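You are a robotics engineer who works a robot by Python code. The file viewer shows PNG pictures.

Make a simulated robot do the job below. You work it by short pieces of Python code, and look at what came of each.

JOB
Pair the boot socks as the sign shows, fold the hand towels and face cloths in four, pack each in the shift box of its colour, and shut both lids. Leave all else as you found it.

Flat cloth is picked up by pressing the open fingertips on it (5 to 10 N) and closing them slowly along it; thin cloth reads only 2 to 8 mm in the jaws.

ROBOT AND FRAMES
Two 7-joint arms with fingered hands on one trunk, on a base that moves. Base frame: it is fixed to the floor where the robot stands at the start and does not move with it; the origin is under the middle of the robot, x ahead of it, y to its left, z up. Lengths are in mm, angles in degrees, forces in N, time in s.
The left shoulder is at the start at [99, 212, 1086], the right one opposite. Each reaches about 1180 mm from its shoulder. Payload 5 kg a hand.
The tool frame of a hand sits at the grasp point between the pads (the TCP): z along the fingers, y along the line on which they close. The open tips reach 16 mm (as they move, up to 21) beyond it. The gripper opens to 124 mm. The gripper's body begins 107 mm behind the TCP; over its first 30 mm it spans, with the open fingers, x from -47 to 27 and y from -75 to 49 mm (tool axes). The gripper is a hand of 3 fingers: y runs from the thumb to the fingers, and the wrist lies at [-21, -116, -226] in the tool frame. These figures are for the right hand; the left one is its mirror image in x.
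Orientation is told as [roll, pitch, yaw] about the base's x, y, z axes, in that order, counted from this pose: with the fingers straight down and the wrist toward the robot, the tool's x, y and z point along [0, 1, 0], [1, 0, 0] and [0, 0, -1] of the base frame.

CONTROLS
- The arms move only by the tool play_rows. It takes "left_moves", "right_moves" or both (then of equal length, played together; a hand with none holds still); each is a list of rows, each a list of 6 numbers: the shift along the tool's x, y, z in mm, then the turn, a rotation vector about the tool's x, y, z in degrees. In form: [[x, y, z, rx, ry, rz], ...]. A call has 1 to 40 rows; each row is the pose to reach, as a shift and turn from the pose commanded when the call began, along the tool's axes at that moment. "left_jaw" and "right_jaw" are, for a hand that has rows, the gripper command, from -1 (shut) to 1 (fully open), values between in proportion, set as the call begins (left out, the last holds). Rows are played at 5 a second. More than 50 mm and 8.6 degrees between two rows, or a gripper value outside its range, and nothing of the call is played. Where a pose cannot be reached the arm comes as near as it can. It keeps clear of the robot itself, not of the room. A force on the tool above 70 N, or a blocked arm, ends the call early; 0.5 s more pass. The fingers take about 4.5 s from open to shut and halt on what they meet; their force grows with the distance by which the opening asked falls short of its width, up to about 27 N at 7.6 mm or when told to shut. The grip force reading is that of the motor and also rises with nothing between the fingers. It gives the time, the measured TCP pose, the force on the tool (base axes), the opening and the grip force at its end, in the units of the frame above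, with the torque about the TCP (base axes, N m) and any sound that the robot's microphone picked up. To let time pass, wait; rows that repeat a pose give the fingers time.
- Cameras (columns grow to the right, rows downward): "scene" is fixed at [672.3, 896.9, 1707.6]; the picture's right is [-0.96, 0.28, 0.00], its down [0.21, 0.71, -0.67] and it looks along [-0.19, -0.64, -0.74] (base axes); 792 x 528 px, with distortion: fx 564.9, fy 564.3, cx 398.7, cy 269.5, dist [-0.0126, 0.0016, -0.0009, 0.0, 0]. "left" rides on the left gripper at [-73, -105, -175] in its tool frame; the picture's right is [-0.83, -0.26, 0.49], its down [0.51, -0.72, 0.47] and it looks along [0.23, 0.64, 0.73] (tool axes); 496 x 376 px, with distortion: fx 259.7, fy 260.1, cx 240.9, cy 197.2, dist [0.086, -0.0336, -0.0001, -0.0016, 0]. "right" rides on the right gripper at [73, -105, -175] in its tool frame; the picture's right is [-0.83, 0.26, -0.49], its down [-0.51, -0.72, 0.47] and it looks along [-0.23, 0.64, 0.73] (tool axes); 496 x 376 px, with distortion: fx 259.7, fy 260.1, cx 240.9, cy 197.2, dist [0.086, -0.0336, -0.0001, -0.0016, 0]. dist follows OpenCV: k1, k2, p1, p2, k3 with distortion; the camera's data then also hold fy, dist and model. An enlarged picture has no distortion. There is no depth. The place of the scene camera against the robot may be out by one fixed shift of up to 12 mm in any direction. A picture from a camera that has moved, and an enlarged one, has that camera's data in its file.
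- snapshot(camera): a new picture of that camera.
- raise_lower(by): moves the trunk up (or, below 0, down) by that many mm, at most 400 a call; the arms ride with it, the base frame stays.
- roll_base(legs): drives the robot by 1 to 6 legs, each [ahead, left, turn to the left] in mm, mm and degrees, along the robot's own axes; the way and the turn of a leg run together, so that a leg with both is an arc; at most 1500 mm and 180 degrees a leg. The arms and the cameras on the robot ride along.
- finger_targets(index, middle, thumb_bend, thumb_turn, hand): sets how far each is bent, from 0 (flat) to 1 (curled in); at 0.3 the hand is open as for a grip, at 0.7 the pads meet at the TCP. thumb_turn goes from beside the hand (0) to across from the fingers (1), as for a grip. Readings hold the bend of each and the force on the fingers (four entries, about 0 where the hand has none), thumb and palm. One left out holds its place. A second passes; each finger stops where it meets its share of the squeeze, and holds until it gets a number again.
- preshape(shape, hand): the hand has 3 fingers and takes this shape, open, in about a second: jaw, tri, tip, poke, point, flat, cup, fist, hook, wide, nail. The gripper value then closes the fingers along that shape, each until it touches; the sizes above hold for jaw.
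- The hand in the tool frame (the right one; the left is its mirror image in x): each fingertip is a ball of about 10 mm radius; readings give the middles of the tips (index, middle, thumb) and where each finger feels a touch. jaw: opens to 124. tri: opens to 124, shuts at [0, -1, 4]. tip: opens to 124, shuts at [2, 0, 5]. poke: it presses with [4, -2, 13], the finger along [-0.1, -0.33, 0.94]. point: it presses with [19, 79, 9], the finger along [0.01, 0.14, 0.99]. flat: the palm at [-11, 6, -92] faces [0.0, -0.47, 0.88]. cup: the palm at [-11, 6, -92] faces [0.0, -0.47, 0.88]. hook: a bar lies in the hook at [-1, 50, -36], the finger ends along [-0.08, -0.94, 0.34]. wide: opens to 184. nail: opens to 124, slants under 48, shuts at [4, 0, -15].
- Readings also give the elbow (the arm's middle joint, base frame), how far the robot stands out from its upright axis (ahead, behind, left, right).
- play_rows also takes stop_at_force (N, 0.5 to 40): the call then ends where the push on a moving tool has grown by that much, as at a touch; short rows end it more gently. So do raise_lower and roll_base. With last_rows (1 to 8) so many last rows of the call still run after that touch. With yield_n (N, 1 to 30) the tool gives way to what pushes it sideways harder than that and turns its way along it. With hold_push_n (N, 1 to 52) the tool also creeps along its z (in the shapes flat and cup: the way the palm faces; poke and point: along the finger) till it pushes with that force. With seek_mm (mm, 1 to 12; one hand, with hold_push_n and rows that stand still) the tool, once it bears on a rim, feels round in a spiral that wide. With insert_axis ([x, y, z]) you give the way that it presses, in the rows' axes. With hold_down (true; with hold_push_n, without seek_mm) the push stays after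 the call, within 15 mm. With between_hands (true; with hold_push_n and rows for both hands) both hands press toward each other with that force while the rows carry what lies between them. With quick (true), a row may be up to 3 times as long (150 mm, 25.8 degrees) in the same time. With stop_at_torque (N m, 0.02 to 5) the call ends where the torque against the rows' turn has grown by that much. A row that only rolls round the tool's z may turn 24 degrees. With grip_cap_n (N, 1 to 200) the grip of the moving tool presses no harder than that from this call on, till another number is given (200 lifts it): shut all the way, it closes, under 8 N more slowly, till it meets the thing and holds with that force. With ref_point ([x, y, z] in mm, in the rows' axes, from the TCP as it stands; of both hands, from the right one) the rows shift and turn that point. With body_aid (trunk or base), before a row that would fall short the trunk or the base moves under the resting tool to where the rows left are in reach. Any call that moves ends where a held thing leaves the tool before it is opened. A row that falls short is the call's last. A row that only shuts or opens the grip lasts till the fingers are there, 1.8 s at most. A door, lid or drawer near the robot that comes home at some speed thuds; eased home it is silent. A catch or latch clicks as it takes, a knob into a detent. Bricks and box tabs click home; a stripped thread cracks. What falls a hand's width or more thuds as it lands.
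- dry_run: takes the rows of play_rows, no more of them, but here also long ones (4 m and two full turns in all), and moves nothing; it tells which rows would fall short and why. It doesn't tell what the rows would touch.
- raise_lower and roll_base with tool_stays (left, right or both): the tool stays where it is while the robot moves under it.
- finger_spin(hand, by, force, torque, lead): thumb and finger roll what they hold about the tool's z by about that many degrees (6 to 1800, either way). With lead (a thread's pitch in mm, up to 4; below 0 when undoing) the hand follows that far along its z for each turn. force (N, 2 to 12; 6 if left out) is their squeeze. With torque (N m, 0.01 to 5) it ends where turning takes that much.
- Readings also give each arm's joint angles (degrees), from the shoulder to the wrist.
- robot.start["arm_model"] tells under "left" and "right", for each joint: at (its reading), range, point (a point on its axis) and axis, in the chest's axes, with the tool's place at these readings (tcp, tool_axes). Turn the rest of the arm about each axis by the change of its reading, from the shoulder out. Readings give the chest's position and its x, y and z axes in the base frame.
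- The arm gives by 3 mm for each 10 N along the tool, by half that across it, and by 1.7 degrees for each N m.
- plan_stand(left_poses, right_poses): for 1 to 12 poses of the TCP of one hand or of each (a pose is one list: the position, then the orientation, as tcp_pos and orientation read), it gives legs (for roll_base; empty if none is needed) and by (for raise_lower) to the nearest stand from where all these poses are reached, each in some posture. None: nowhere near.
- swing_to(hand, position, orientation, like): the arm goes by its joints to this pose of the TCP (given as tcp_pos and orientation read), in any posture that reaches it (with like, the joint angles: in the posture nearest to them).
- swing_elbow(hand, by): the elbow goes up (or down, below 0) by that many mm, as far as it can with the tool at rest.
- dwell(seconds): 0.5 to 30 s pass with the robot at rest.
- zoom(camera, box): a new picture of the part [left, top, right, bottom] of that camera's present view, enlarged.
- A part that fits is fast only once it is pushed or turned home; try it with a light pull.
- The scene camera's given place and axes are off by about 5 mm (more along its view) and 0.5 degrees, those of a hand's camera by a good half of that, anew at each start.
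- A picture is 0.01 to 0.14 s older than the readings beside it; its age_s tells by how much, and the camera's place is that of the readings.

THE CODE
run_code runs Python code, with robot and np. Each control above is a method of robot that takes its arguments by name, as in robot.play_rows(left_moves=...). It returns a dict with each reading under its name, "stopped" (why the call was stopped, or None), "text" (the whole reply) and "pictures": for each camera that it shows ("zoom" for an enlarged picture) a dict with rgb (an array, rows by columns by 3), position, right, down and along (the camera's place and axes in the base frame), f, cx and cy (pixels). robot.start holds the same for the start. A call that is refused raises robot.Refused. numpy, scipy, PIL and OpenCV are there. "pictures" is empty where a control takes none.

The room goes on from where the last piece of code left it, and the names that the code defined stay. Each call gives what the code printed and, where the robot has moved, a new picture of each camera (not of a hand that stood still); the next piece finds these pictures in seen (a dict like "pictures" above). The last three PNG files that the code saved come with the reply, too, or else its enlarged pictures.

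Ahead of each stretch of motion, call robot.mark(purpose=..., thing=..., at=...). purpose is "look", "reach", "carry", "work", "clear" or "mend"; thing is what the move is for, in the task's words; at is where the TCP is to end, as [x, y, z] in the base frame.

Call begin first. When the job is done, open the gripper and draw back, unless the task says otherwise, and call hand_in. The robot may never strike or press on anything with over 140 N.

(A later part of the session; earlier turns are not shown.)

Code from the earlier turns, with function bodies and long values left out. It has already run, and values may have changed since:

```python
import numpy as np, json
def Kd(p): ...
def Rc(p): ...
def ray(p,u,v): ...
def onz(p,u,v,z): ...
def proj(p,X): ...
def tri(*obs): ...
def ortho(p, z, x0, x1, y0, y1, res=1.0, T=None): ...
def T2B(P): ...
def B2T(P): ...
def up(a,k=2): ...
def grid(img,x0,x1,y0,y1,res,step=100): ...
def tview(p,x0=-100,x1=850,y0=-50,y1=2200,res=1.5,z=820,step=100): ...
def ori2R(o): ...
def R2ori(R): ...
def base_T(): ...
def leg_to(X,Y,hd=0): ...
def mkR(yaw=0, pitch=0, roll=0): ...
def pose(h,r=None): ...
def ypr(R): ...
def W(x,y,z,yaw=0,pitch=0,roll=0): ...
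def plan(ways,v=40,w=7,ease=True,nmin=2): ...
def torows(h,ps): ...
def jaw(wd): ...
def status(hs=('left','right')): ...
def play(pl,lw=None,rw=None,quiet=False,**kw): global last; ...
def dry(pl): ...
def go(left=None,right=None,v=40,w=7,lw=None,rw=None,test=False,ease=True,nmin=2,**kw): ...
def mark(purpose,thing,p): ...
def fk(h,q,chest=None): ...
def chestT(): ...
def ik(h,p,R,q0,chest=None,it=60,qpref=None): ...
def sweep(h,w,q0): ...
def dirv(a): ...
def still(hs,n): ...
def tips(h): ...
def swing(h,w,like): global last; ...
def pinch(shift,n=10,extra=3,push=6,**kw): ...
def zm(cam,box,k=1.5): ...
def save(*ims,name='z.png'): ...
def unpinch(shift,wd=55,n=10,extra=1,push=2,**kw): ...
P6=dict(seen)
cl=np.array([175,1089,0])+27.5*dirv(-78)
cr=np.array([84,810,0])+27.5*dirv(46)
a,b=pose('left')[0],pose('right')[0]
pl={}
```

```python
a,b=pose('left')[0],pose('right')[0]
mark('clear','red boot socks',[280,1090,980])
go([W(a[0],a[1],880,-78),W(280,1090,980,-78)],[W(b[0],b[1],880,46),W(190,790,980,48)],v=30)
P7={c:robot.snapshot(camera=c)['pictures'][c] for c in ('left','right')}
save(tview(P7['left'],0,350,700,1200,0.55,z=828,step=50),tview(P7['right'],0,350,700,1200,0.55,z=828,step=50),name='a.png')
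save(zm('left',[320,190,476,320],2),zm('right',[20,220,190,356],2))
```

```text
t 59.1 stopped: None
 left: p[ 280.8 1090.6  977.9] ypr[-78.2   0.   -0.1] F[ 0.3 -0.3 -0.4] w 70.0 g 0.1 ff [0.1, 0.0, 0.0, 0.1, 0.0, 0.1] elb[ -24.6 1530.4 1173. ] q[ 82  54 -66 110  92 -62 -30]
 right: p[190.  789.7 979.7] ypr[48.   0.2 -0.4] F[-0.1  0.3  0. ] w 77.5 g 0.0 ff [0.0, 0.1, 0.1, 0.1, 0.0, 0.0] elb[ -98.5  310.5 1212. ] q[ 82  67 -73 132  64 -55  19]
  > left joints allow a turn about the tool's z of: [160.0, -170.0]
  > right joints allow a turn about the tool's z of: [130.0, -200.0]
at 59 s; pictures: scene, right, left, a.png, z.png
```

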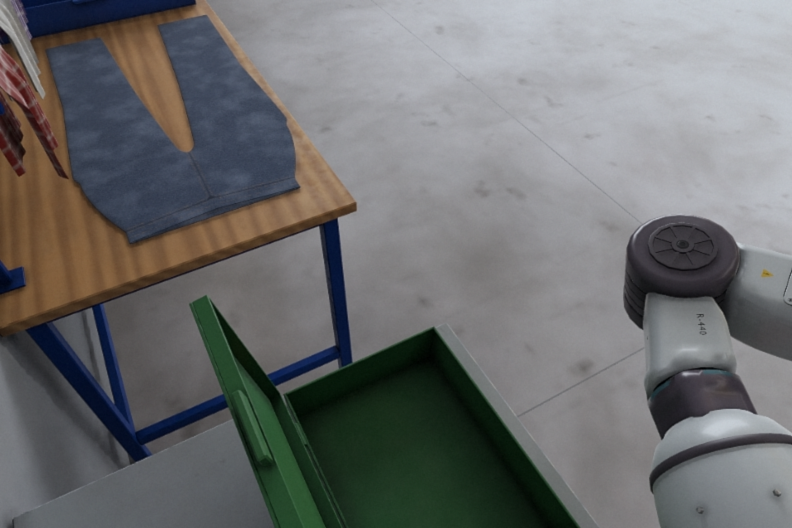

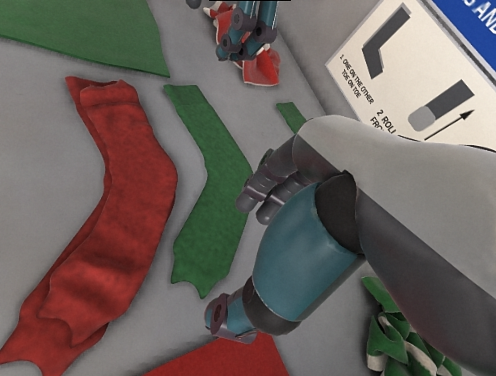

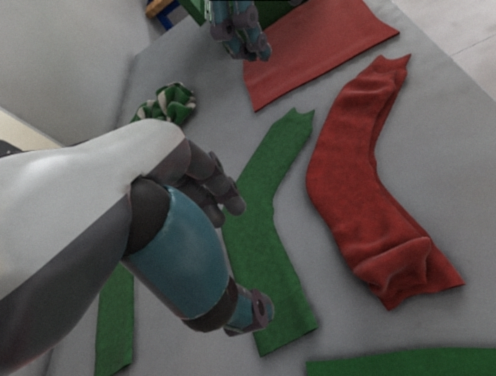

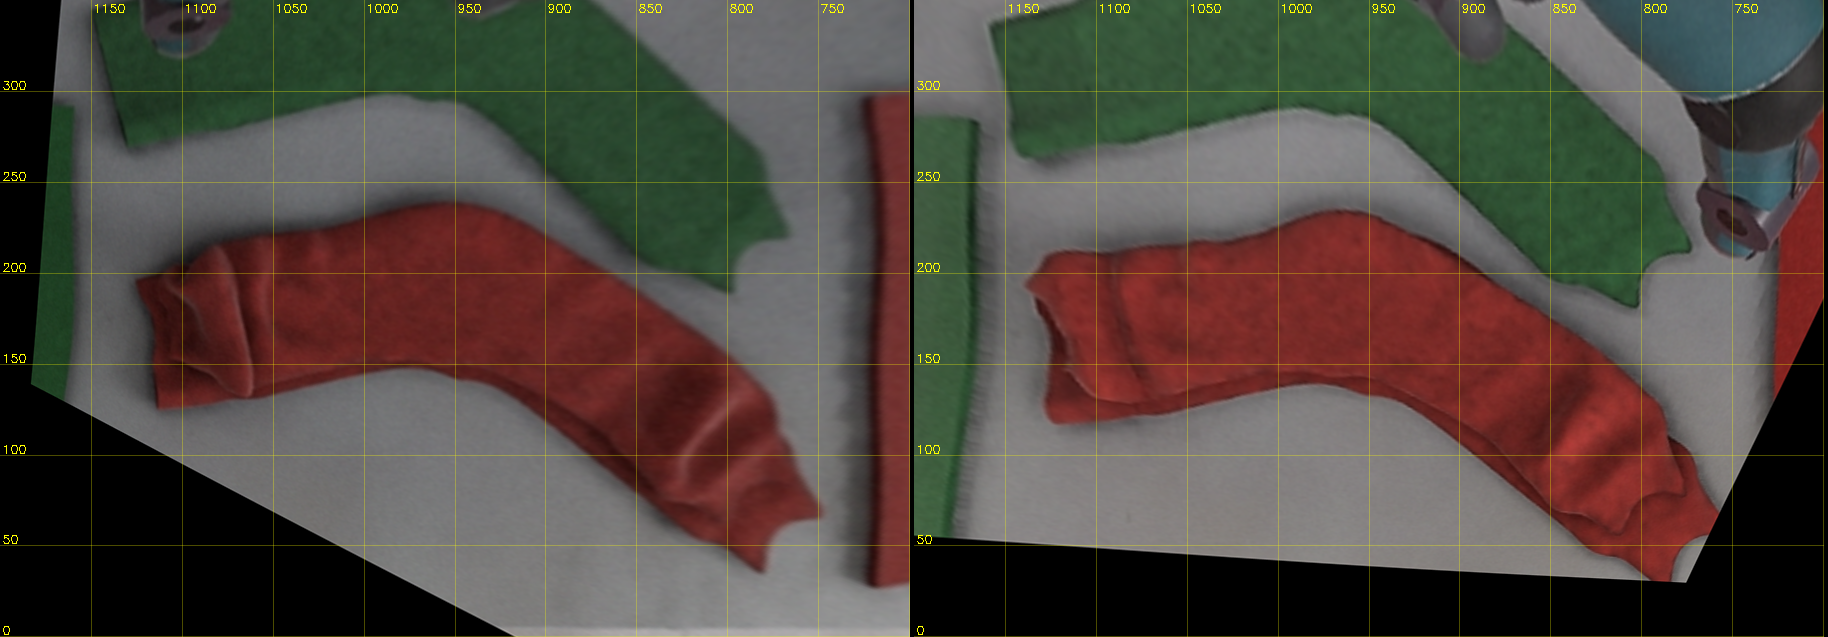

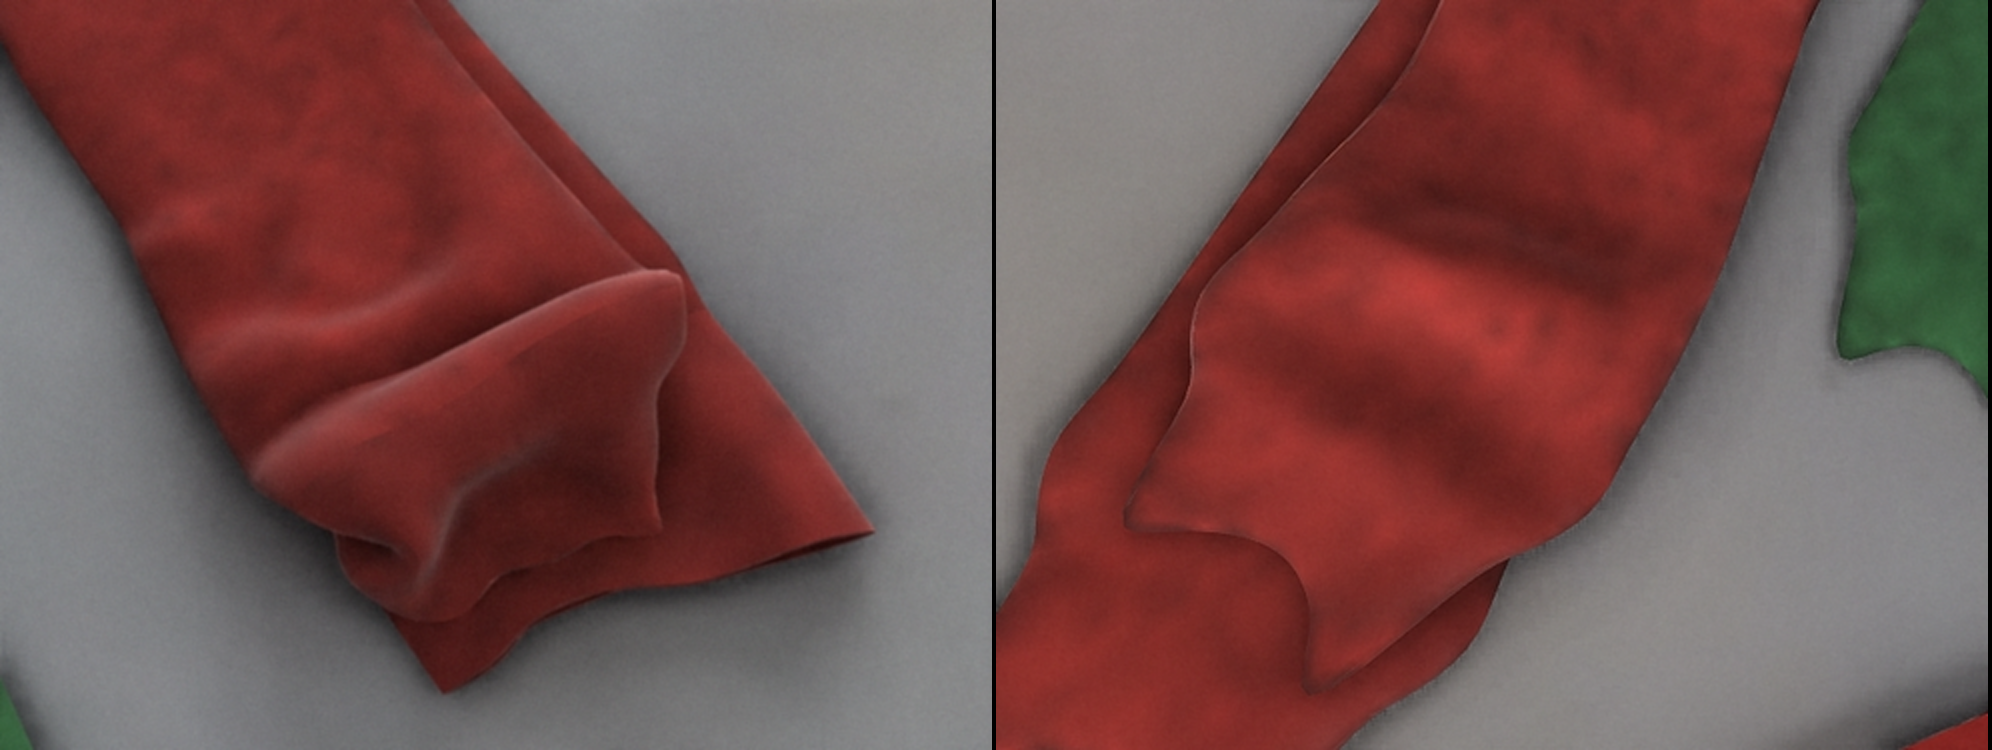

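```python
def snap(c): return robot.snapshot(camera=c)['pictures'][c]
g=np.array([56,785,0])+37.5*dirv(51)
mark('reach','toes of the red boot socks',[*g[:2],838])
go([W(260,1160,985,-78),W(240,1200,985,-78)],[W(g[0]+12,g[1]-3,890,51,-1),W(*g[:2],842,51,-1.5)],v=28,lw=45,rw=55,quiet=True)
play(still(['right'],4),hold_push_n=6)
mark('work','pinch the toes of the red boot socks',[*g[:2],838])
pinch({'right':26},n=9,extra=3)
print(tips('right'))
save(zm('right',[150,190,310,320]),zm('left',[270,10,410,120]))
```

```text
t 62.6 stopped: None
 right: p[ 79.3 815.6 839. ] ypr[51.1 -1.8  0.2] F[-0.2 -0.8  6.6] w 55.8 g 0.0 ff [0.1, 0.0, 0.1, 0.0, 0.0, 0.1] elb[-146.4  306.8 1156.9] q[ 64  68 -80 137  35 -44  29]
  > left_mean force: [0.56, -0.44, -0.31]
  > right_mean force: [0.05, -0.39, 4.2]
  > right joints allow a turn about the tool's z of: [80.0, -250.0]
t 65.5 stopped: None
 right: p[ 96.6 836.1 839.8] ypr[51.1 -1.9  0.1] F[0.9 0.5 6.6] w 0.0 g 27.0 ff [0.0, 0.0, 0.0, 0.1, 0.0, 0.0] elb[-124.5  321.4 1140.8] q[ 65  64 -80 136  36 -47  29]
  > left_mean force: [0.56, -0.47, -0.42]
  > right_mean force: [0.9, 1.4, 6.85]
  > right joints allow a turn about the tool's z of: [80.0, -250.0]
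[[ 93.  846.3 833.8]
 [111.3 830.6 834.4]
 [ 87.2 825.7 833.8]]
at 66 s; pictures: scene, right, left, z.png
```

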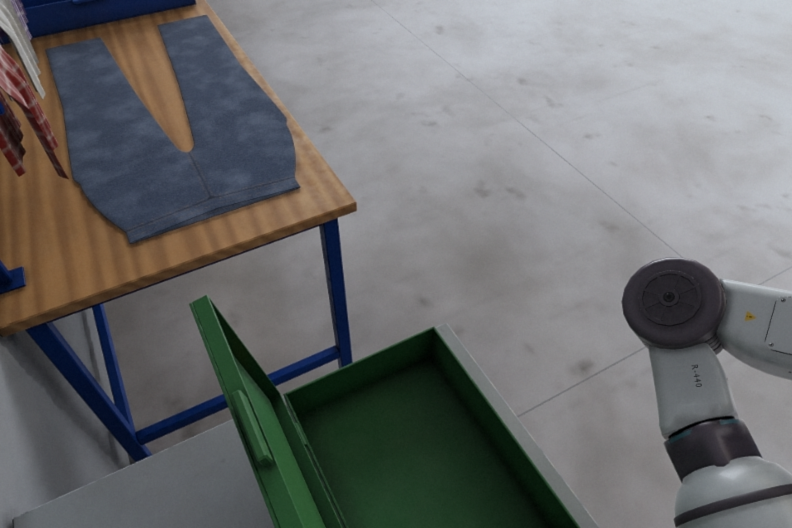

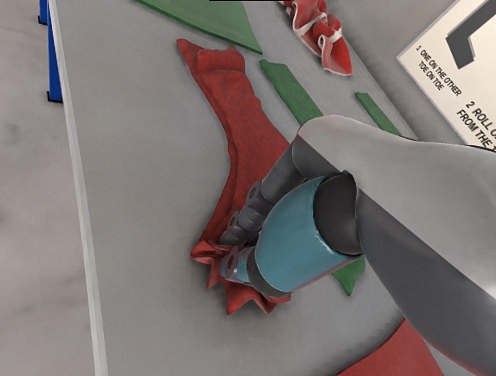

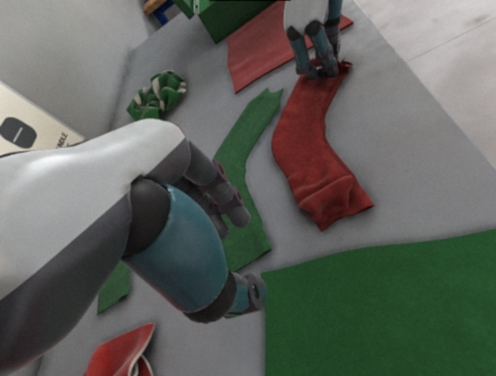

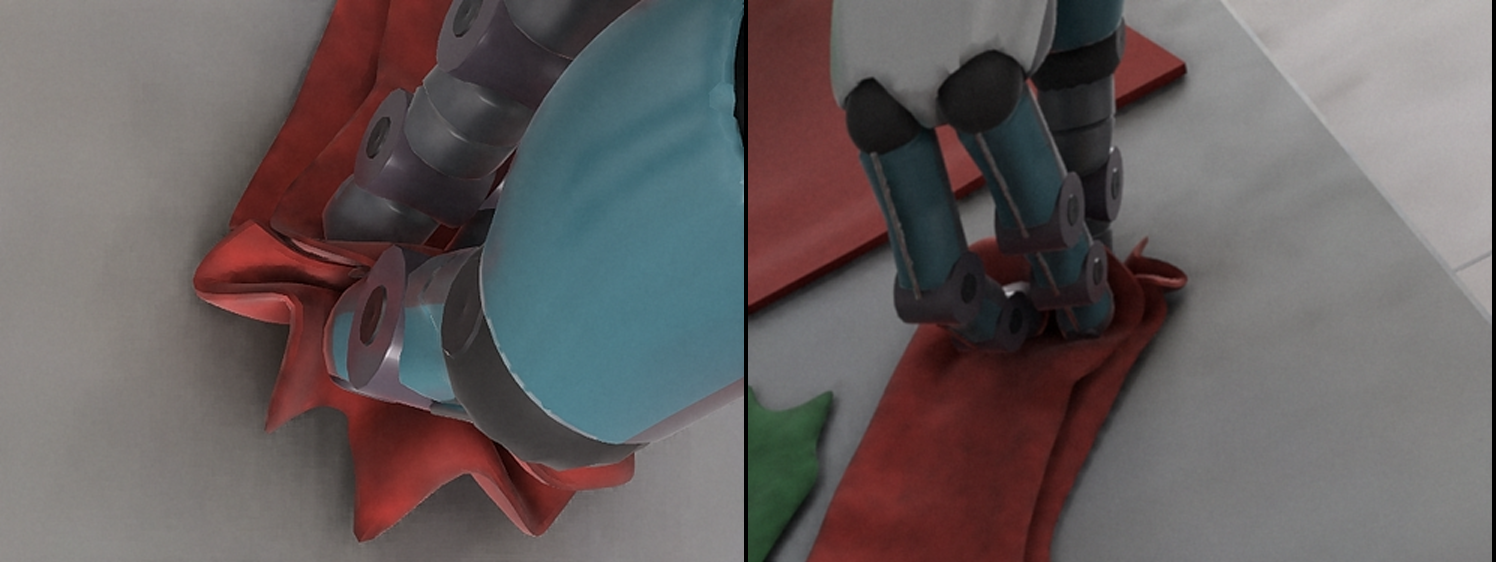

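```python
def arc(p0,p1,hgt,yaw0,yaw1,pit0,pit1,n=8,roll0=0,roll1=0):
    out=[]
    for i in range(1,n+1):
        a=np.pi*i/n; u=(1-np.cos(a))/2; u=0.7*u+0.3*i/n
        p=np.array(p0)*(1-u)+np.array(p1)*u; p[2]+=hgt*np.sin(a)
        out.append(W(*p,yaw0+(yaw1-yaw0)*i/n,pit0+(pit1-pit0)*i/n,roll0+(roll1-roll0)*i/n))
    return out
p0=pose('right')[0]; p1=np.array([184,946,856])
wa=arc(p0,p1,52,51,54,-2,35)
r=go(right=wa,test=True,v=16,w=4)
mark('work','fold the red boot socks from the toes',p1)
go(right=wa,v=16,w=4)
save(zm('right',[130,170,330,340]),zm('left',[230,40,420,200]))
```

```text
dry 14 rows: every row is in reach
right fingertips at the last pose, as now bent (base frame): [[369.0, 1259.0, 845.0], [392.0, 1250.0, 846.0], [372.0, 1242.0, 857.0]]
t 69.0 stopped: None
 right: p[183.4 945.5 852.3] ypr[54.1 35.3  0.1] F[ 0.1 -0.   0.2] w 0.0 g 27.0 ff [0.1, 0.0, 0.0, 0.1, 0.0, 0.1] elb[  98.2  536.6 1121.1] q[ 85  29 -85 108  66 -88  24]
  > right joints allow a turn about the tool's z of: [110.0, -170.0]
at 69 s; pictures: scene, right, z.png
```

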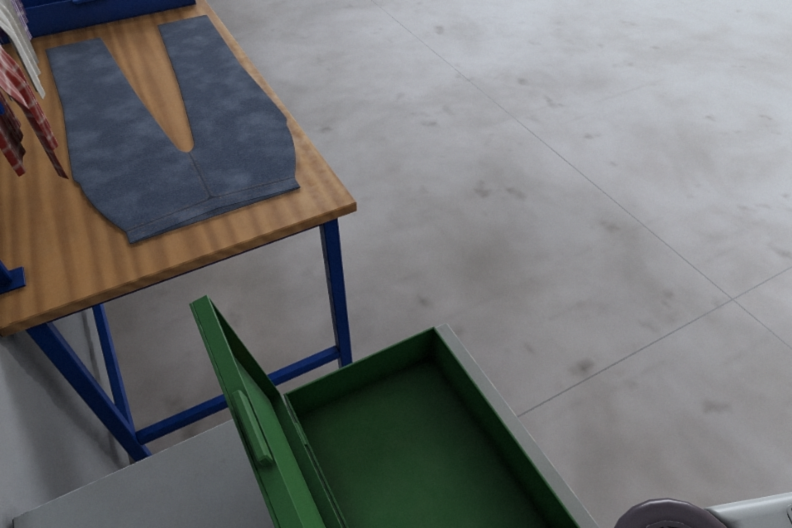

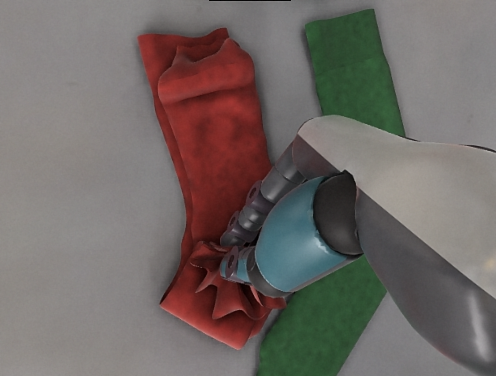

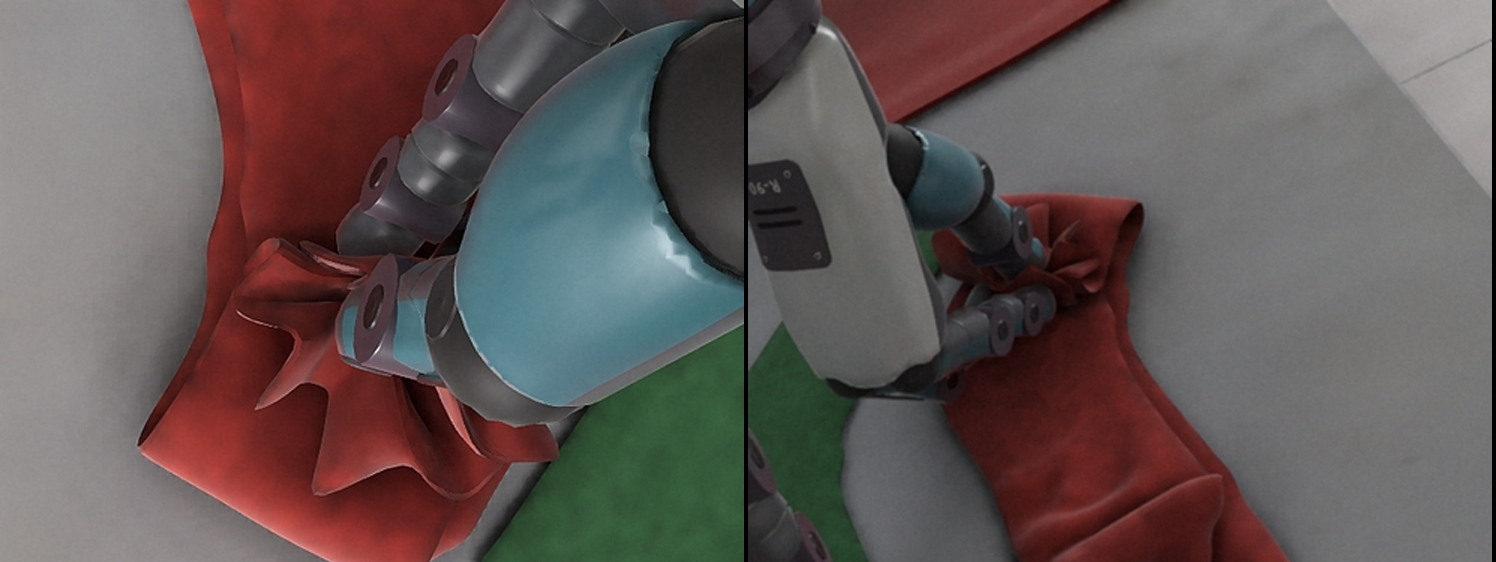

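```python
def release(hs,wd=32,back=35,hold='fingers',n=5):
    pl={}
    for h in hs:
        p,R=pose(h); s={'fingers':-1,'thumb':1,None:0}[hold]
        d=R[:,1]*s*wd/2
        pl[h]=[(p+d*(i+1)/n,R) for i in range(n)]+[(p+d+(-R[:,2]*.8+np.array([0,0,.45]))*back*u,R) for u in (.2,.55,1)]
    return play(pl,lw=wd if 'left' in hs else None,rw=wd if 'right' in hs else None,quiet=True)
mark('clear','red boot socks',[220,800,980])
release(['right'])
go([W(225,1170,975,-78),W(215,1150,950,-80)],[W(200,930,940,52,22),W(225,800,975,55,8)],v=35)
P8={c:snap(c) for c in ('left','right')}
save(tview(P8['left'],0,350,750,1200,0.5,z=830,step=50),tview(P8['right'],0,350,750,1200,0.5,z=830,step=50),name='a.png')
```

```text
t 73.4 stopped: None
 left: p[ 214.5 1149.8  950.2] ypr[-79.9   0.2  -0.1] F[ 0.3 -0.5  0. ] w 45.5 g 0.0 ff [0.0, 0.0, 0.0, 0.1, 0.0, 0.0] elb[ -97.8 1579.2 1190.1] q[ 76  65 -66 117  95 -58 -37]
 right: p[225.3 799.9 974.9] ypr[54.7  7.8 -0. ] F[0.1 0.4 0.6] w 34.3 g 0.0 ff [0.0, 0.0, 0.0, 0.0, 0.0, 0.1] elb[ -44.4  346.7 1187. ] q[ 82  58 -69 123  72 -66   8]
  > left joints allow a turn about the tool's z of: [160.0, -170.0]
  > right joints allow a turn about the tool's z of: [140.0, -190.0]
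at 73 s; pictures: scene, right, left, a.png
```

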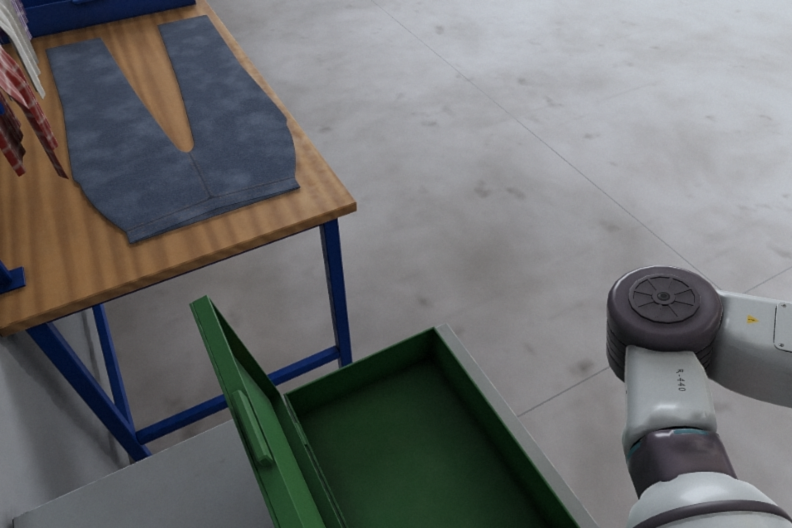

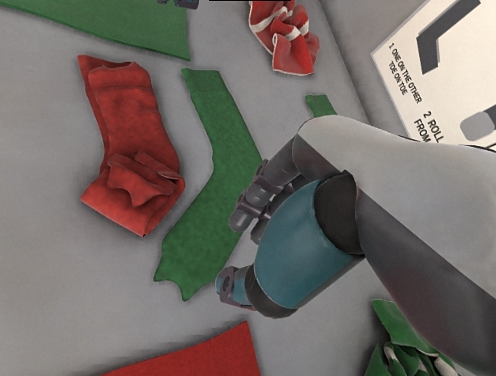

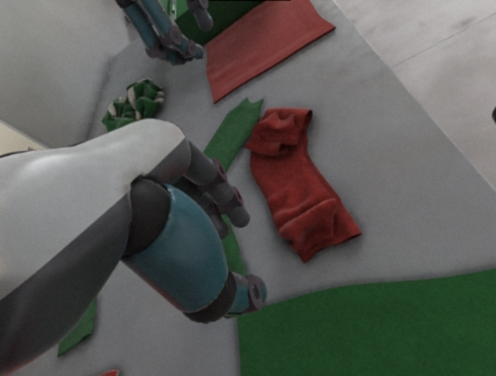

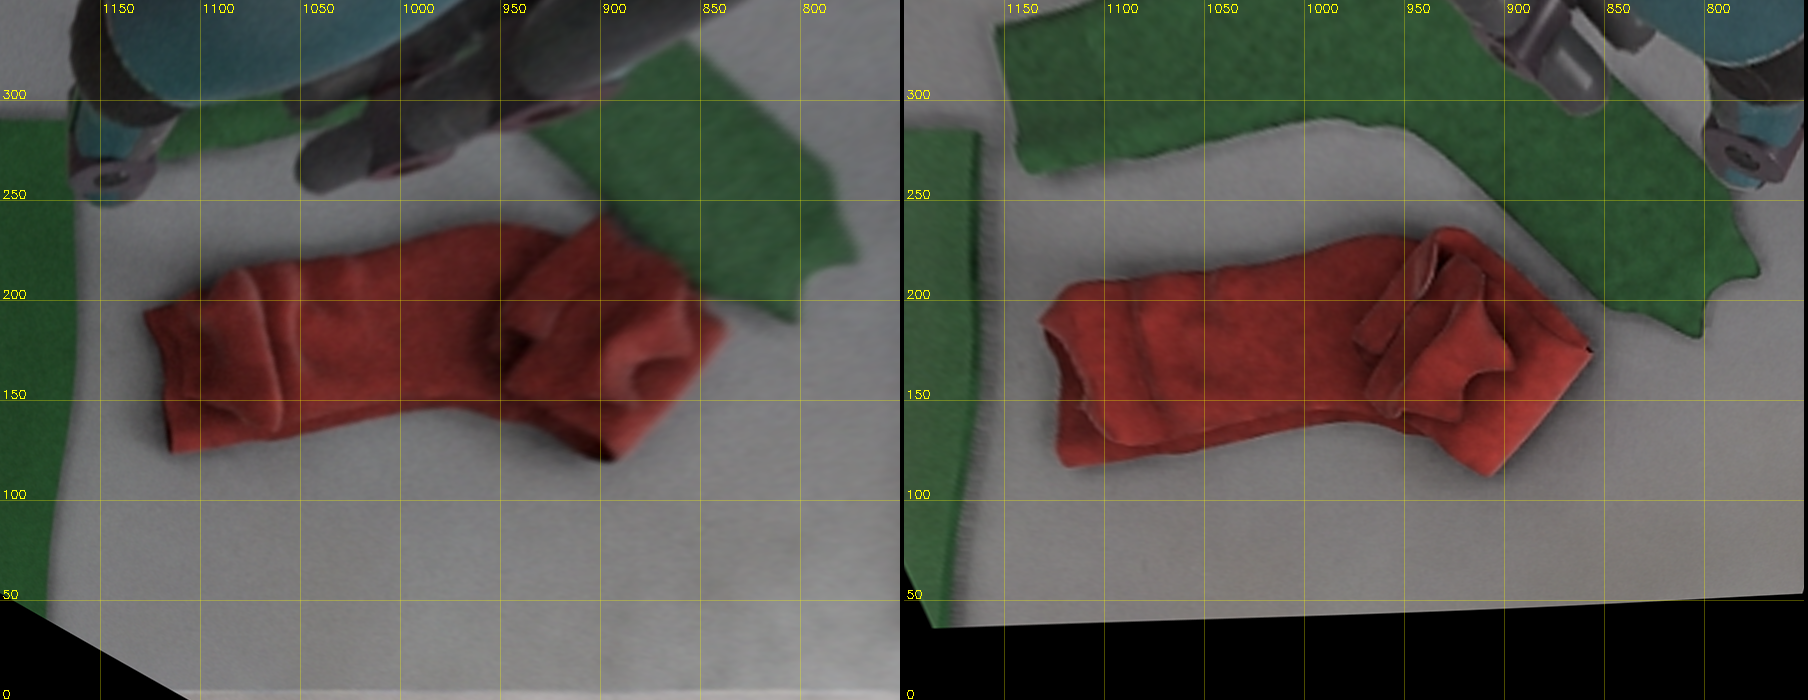

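```python
g=np.array([163,1127,0])+29*dirv(-80)
mark('reach','cuffs of the red boot socks',[*g[:2],838])
go([W(g[0]+10,g[1]+12,885,-80,-1),W(*g[:2],842,-80,-1.5)],[W(250,730,980,60,5),W(270,680,980,65,0)],v=28,lw=38,rw=40,quiet=True)
play(still(['left'],4),hold_push_n=6)
mark('work','pinch the cuffs of the red boot socks',[*g[:2],838])
pinch({'left':15},n=7,extra=3)
print(tips('left'))
save(zm('left',[180,190,340,320]),zm('right',[40,10,180,120]))
```

```text
t 76.1 stopped: None
 left: p[ 168.8 1097.9  837.4] ypr[-80.   -1.9   0. ] F[ 0.3 -0.3  4.8] w 36.6 g 0.1 ff [0.0, 0.0, 0.0, 0.0, 0.0, 0.0] elb[-103.3 1563.9 1140. ] q[ 67  61 -72 118  84 -47 -34]
  > left_mean force: [0.41, -0.32, 1.81]
  > right_mean force: [0.17, 0.38, 0.0]
  > left joints allow a turn about the tool's z of: [180.0, -120.0]
t 78.5 stopped: None
 left: p[ 170.4 1083.3  838.4] ypr[-79.9  -1.8  -0.1] F[-1.  -1.2  4.3] w 0.0 g 27.0 ff [0.0, 0.1, 0.0, 0.0, 0.0, 0.1] elb[ -93.6 1556.7 1132.9] q[ 67  60 -72 118  82 -48 -31]
  > left_mean force: [0.68, -1.41, 6.11]
  > right_mean force: [0.17, 0.18, -0.01]
  > left joints allow a turn about the tool's z of: [180.0, -120.0]
[[ 168.4 1073.9  834.1]
 [ 186.7 1080.4  833.5]
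 [ 170.5 1094.2  834.7]]
at 79 s; pictures: scene, right, left, z.png
```

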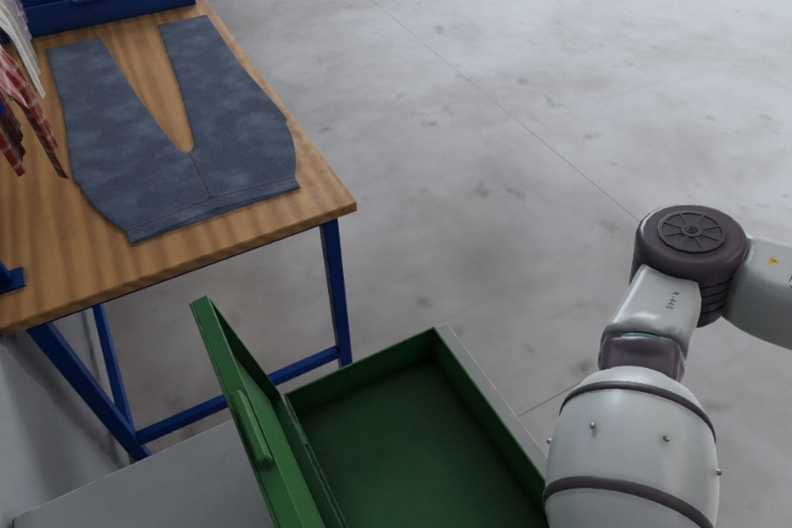

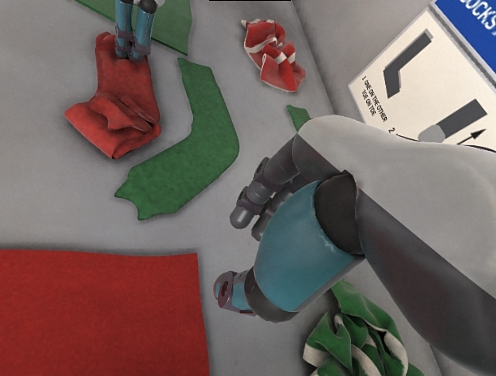

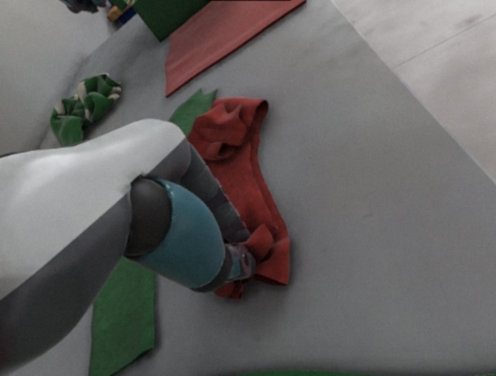

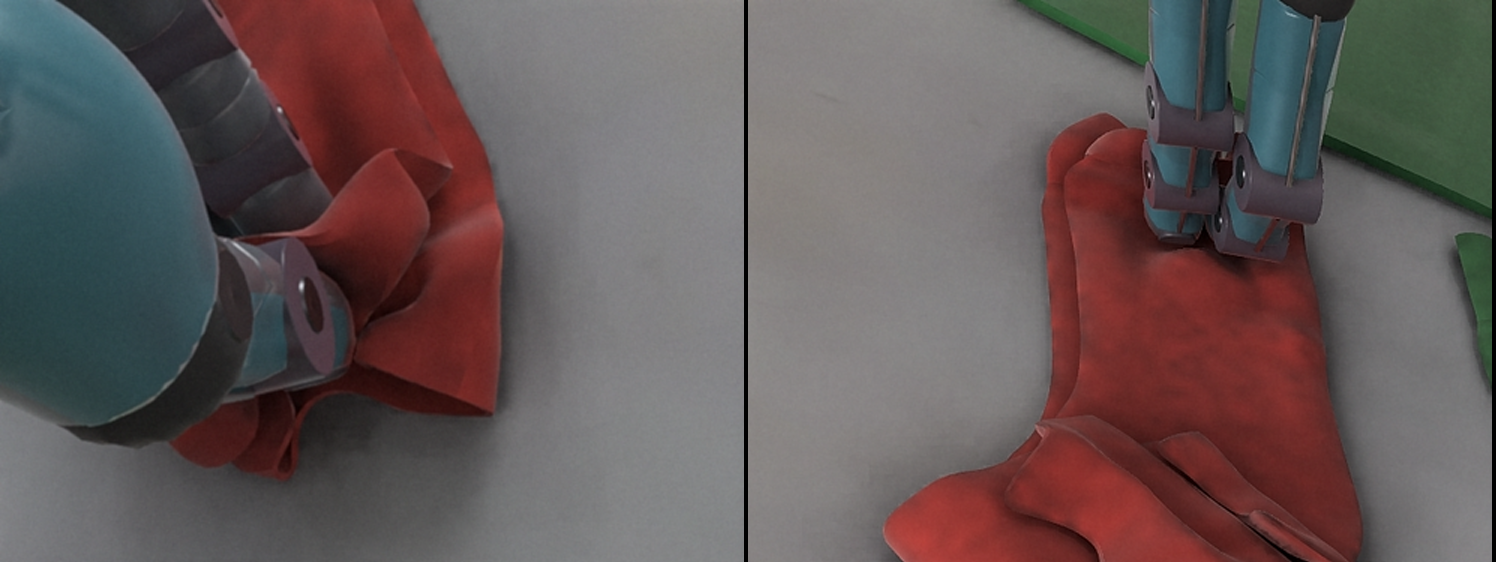

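```python
p0=pose('left')[0]; p1=np.array([160,888,868])
wa=arc(p0,p1,72,-80,-112,-2,35)
r=go(left=wa,test=True,v=18,w=4)
mark('work','fold the cuffs of the red boot socks over the toes',p1)
go(left=wa[:4],v=18,w=4)
save(zm('left',[160,170,360,340]),zm('right',[20,10,200,170]))
```

```text
dry 16 rows: every row is in reach
left fingertips at the last pose, as now bent (base frame): [[363.0, 1191.0, 856.0], [383.0, 1190.0, 858.0], [371.0, 1205.0, 869.0]]
t 81.2 stopped: None
 left: p[165.  985.  923.4] ypr[-95.8  16.5   0. ] F[ 0.4 -0.3 -0.1] w 0.0 g 26.9 ff [0.0, 0.0, 0.1, 0.0, 0.1, 0.0] elb[  48.2 1447.5 1140.9] q[ 84  41 -77 120  78 -76 -21]
  > left joints allow a turn about the tool's z of: [170.0, -100.0]
at 81 s; pictures: scene, left, z.png
```

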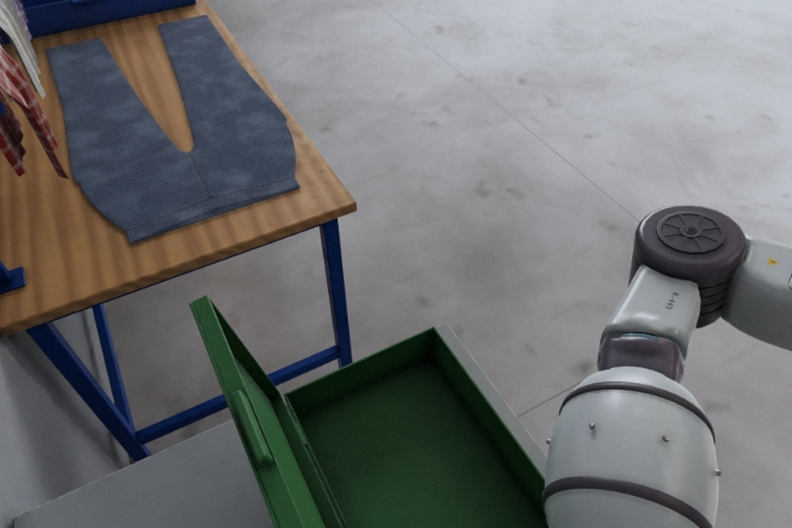

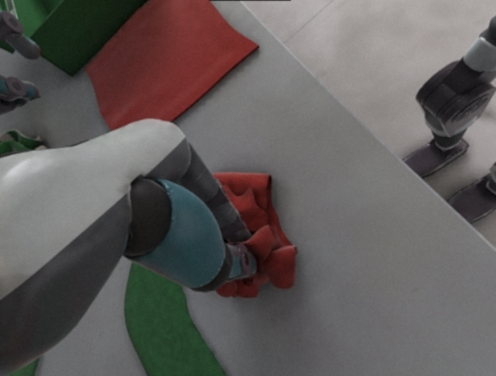

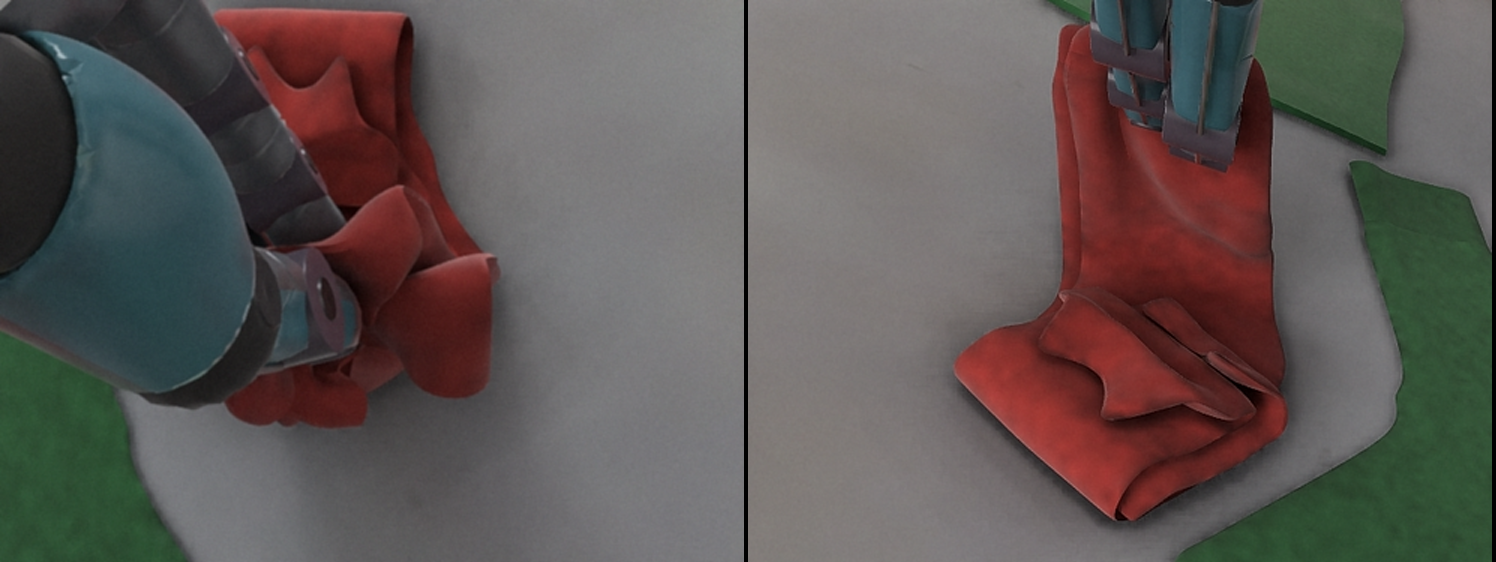

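```python
go(left=wa[4:-1]+[W(158,884,868,-113,35)],v=16,w=4)
save(zm('left',[160,170,360,340]),zm('right',[20,40,200,190]))
```

```text
t 83.8 stopped: None
 left: p[158.5 883.9 866.9] ypr[-113.4   35.3    0.1] F[ 0.2 -0.4 -0.1] w 0.0 g 27.2 ff [0.0, 0.1, 0.0, 0.1, 0.1, 0.0] elb[ 129.6 1284.1 1130.1] q[ 88  19 -90 109  68 -89 -24]
  > left joints allow a turn about the tool's z of: [170.0, -90.0]
at 84 s; pictures: scene, left, z.png
```

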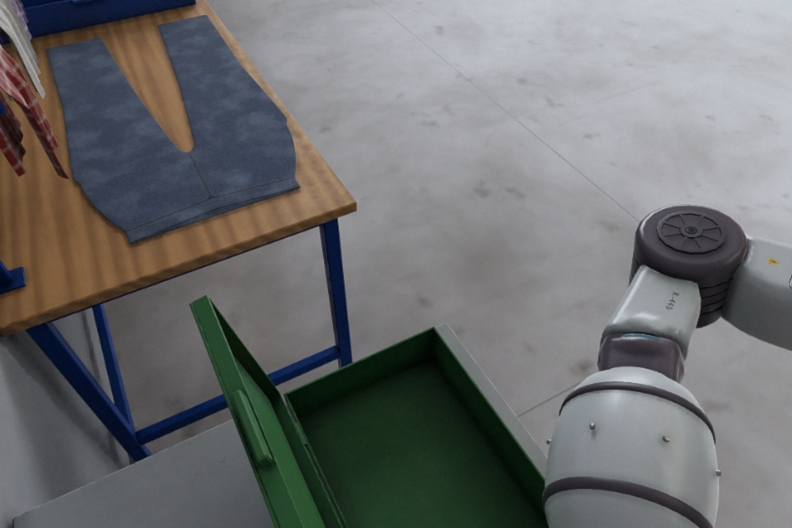

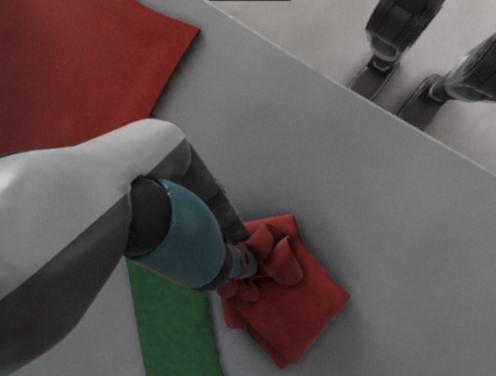

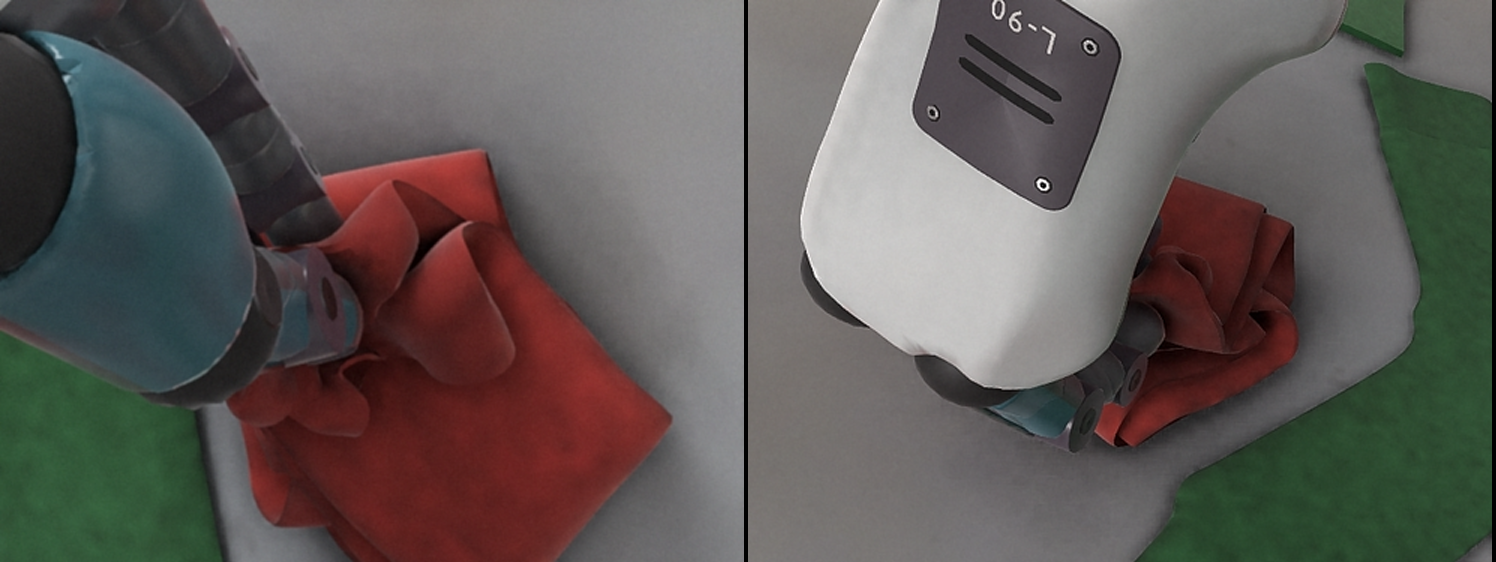

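```python
go(left=[W(155,875,864,-114,35)],v=6,quiet=True)
mark('clear','red boot socks',[300,1080,990])
release(['left'])
go([W(190,900,965,-105,22),W(300,1080,990,-80,5)],[W(280,700,980,62,0),W(290,760,985,55,0)],v=35)
P9={c:snap(c) for c in ('left','right')}
save(tview(P9['left'],50,350,750,1100,0.5,z=850,step=50),tview(P9['right'],50,350,750,1100,0.5,z=850,step=50),name='a.png')
def zat(cam,Pt,half=60,k=1.5):
    p=snap(cam); u,v=proj(p,T2B(Pt))[0]; hh=half*376/496
    u=np.clip(u,half,496-half); v=np.clip(v,hh,376-hh)
    return zm(cam,[float(u-half),float(v-hh),float(u+half),float(v+hh)],k)
save(zat('left',[165,920,845],70,2),zat('right',[165,920,845],70,2))
```

```text
t 89.6 stopped: None
 left: p[ 300.4 1079.7  990.9] ypr[-79.9   5.2   0.2] F[ 0.5 -0.5 -0.4] w 31.4 g 0.1 ff [0.1, 0.0, 0.0, 0.1, 0.0, 0.1] elb[   7.7 1500.6 1163.1] q[ 82  49 -63 107  89 -71 -29]
 right: p[290.3 760.4 984.8] ypr[55.1  0.   0.1] F[-0.1  0.1  0.2] w 41.2 g 0.0 ff [0.0, 0.1, 0.0, 0.0, 0.0, 0.0] elb[ -63.7  332.6 1196.9] q[ 82  62 -68 115  80 -56  -5]
  > left joints allow a turn about the tool's z of: [160.0, -170.0]
  > right joints allow a turn about the tool's z of: [150.0, -180.0]
at 90 s; pictures: scene, right, left, a.png, z.png
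```

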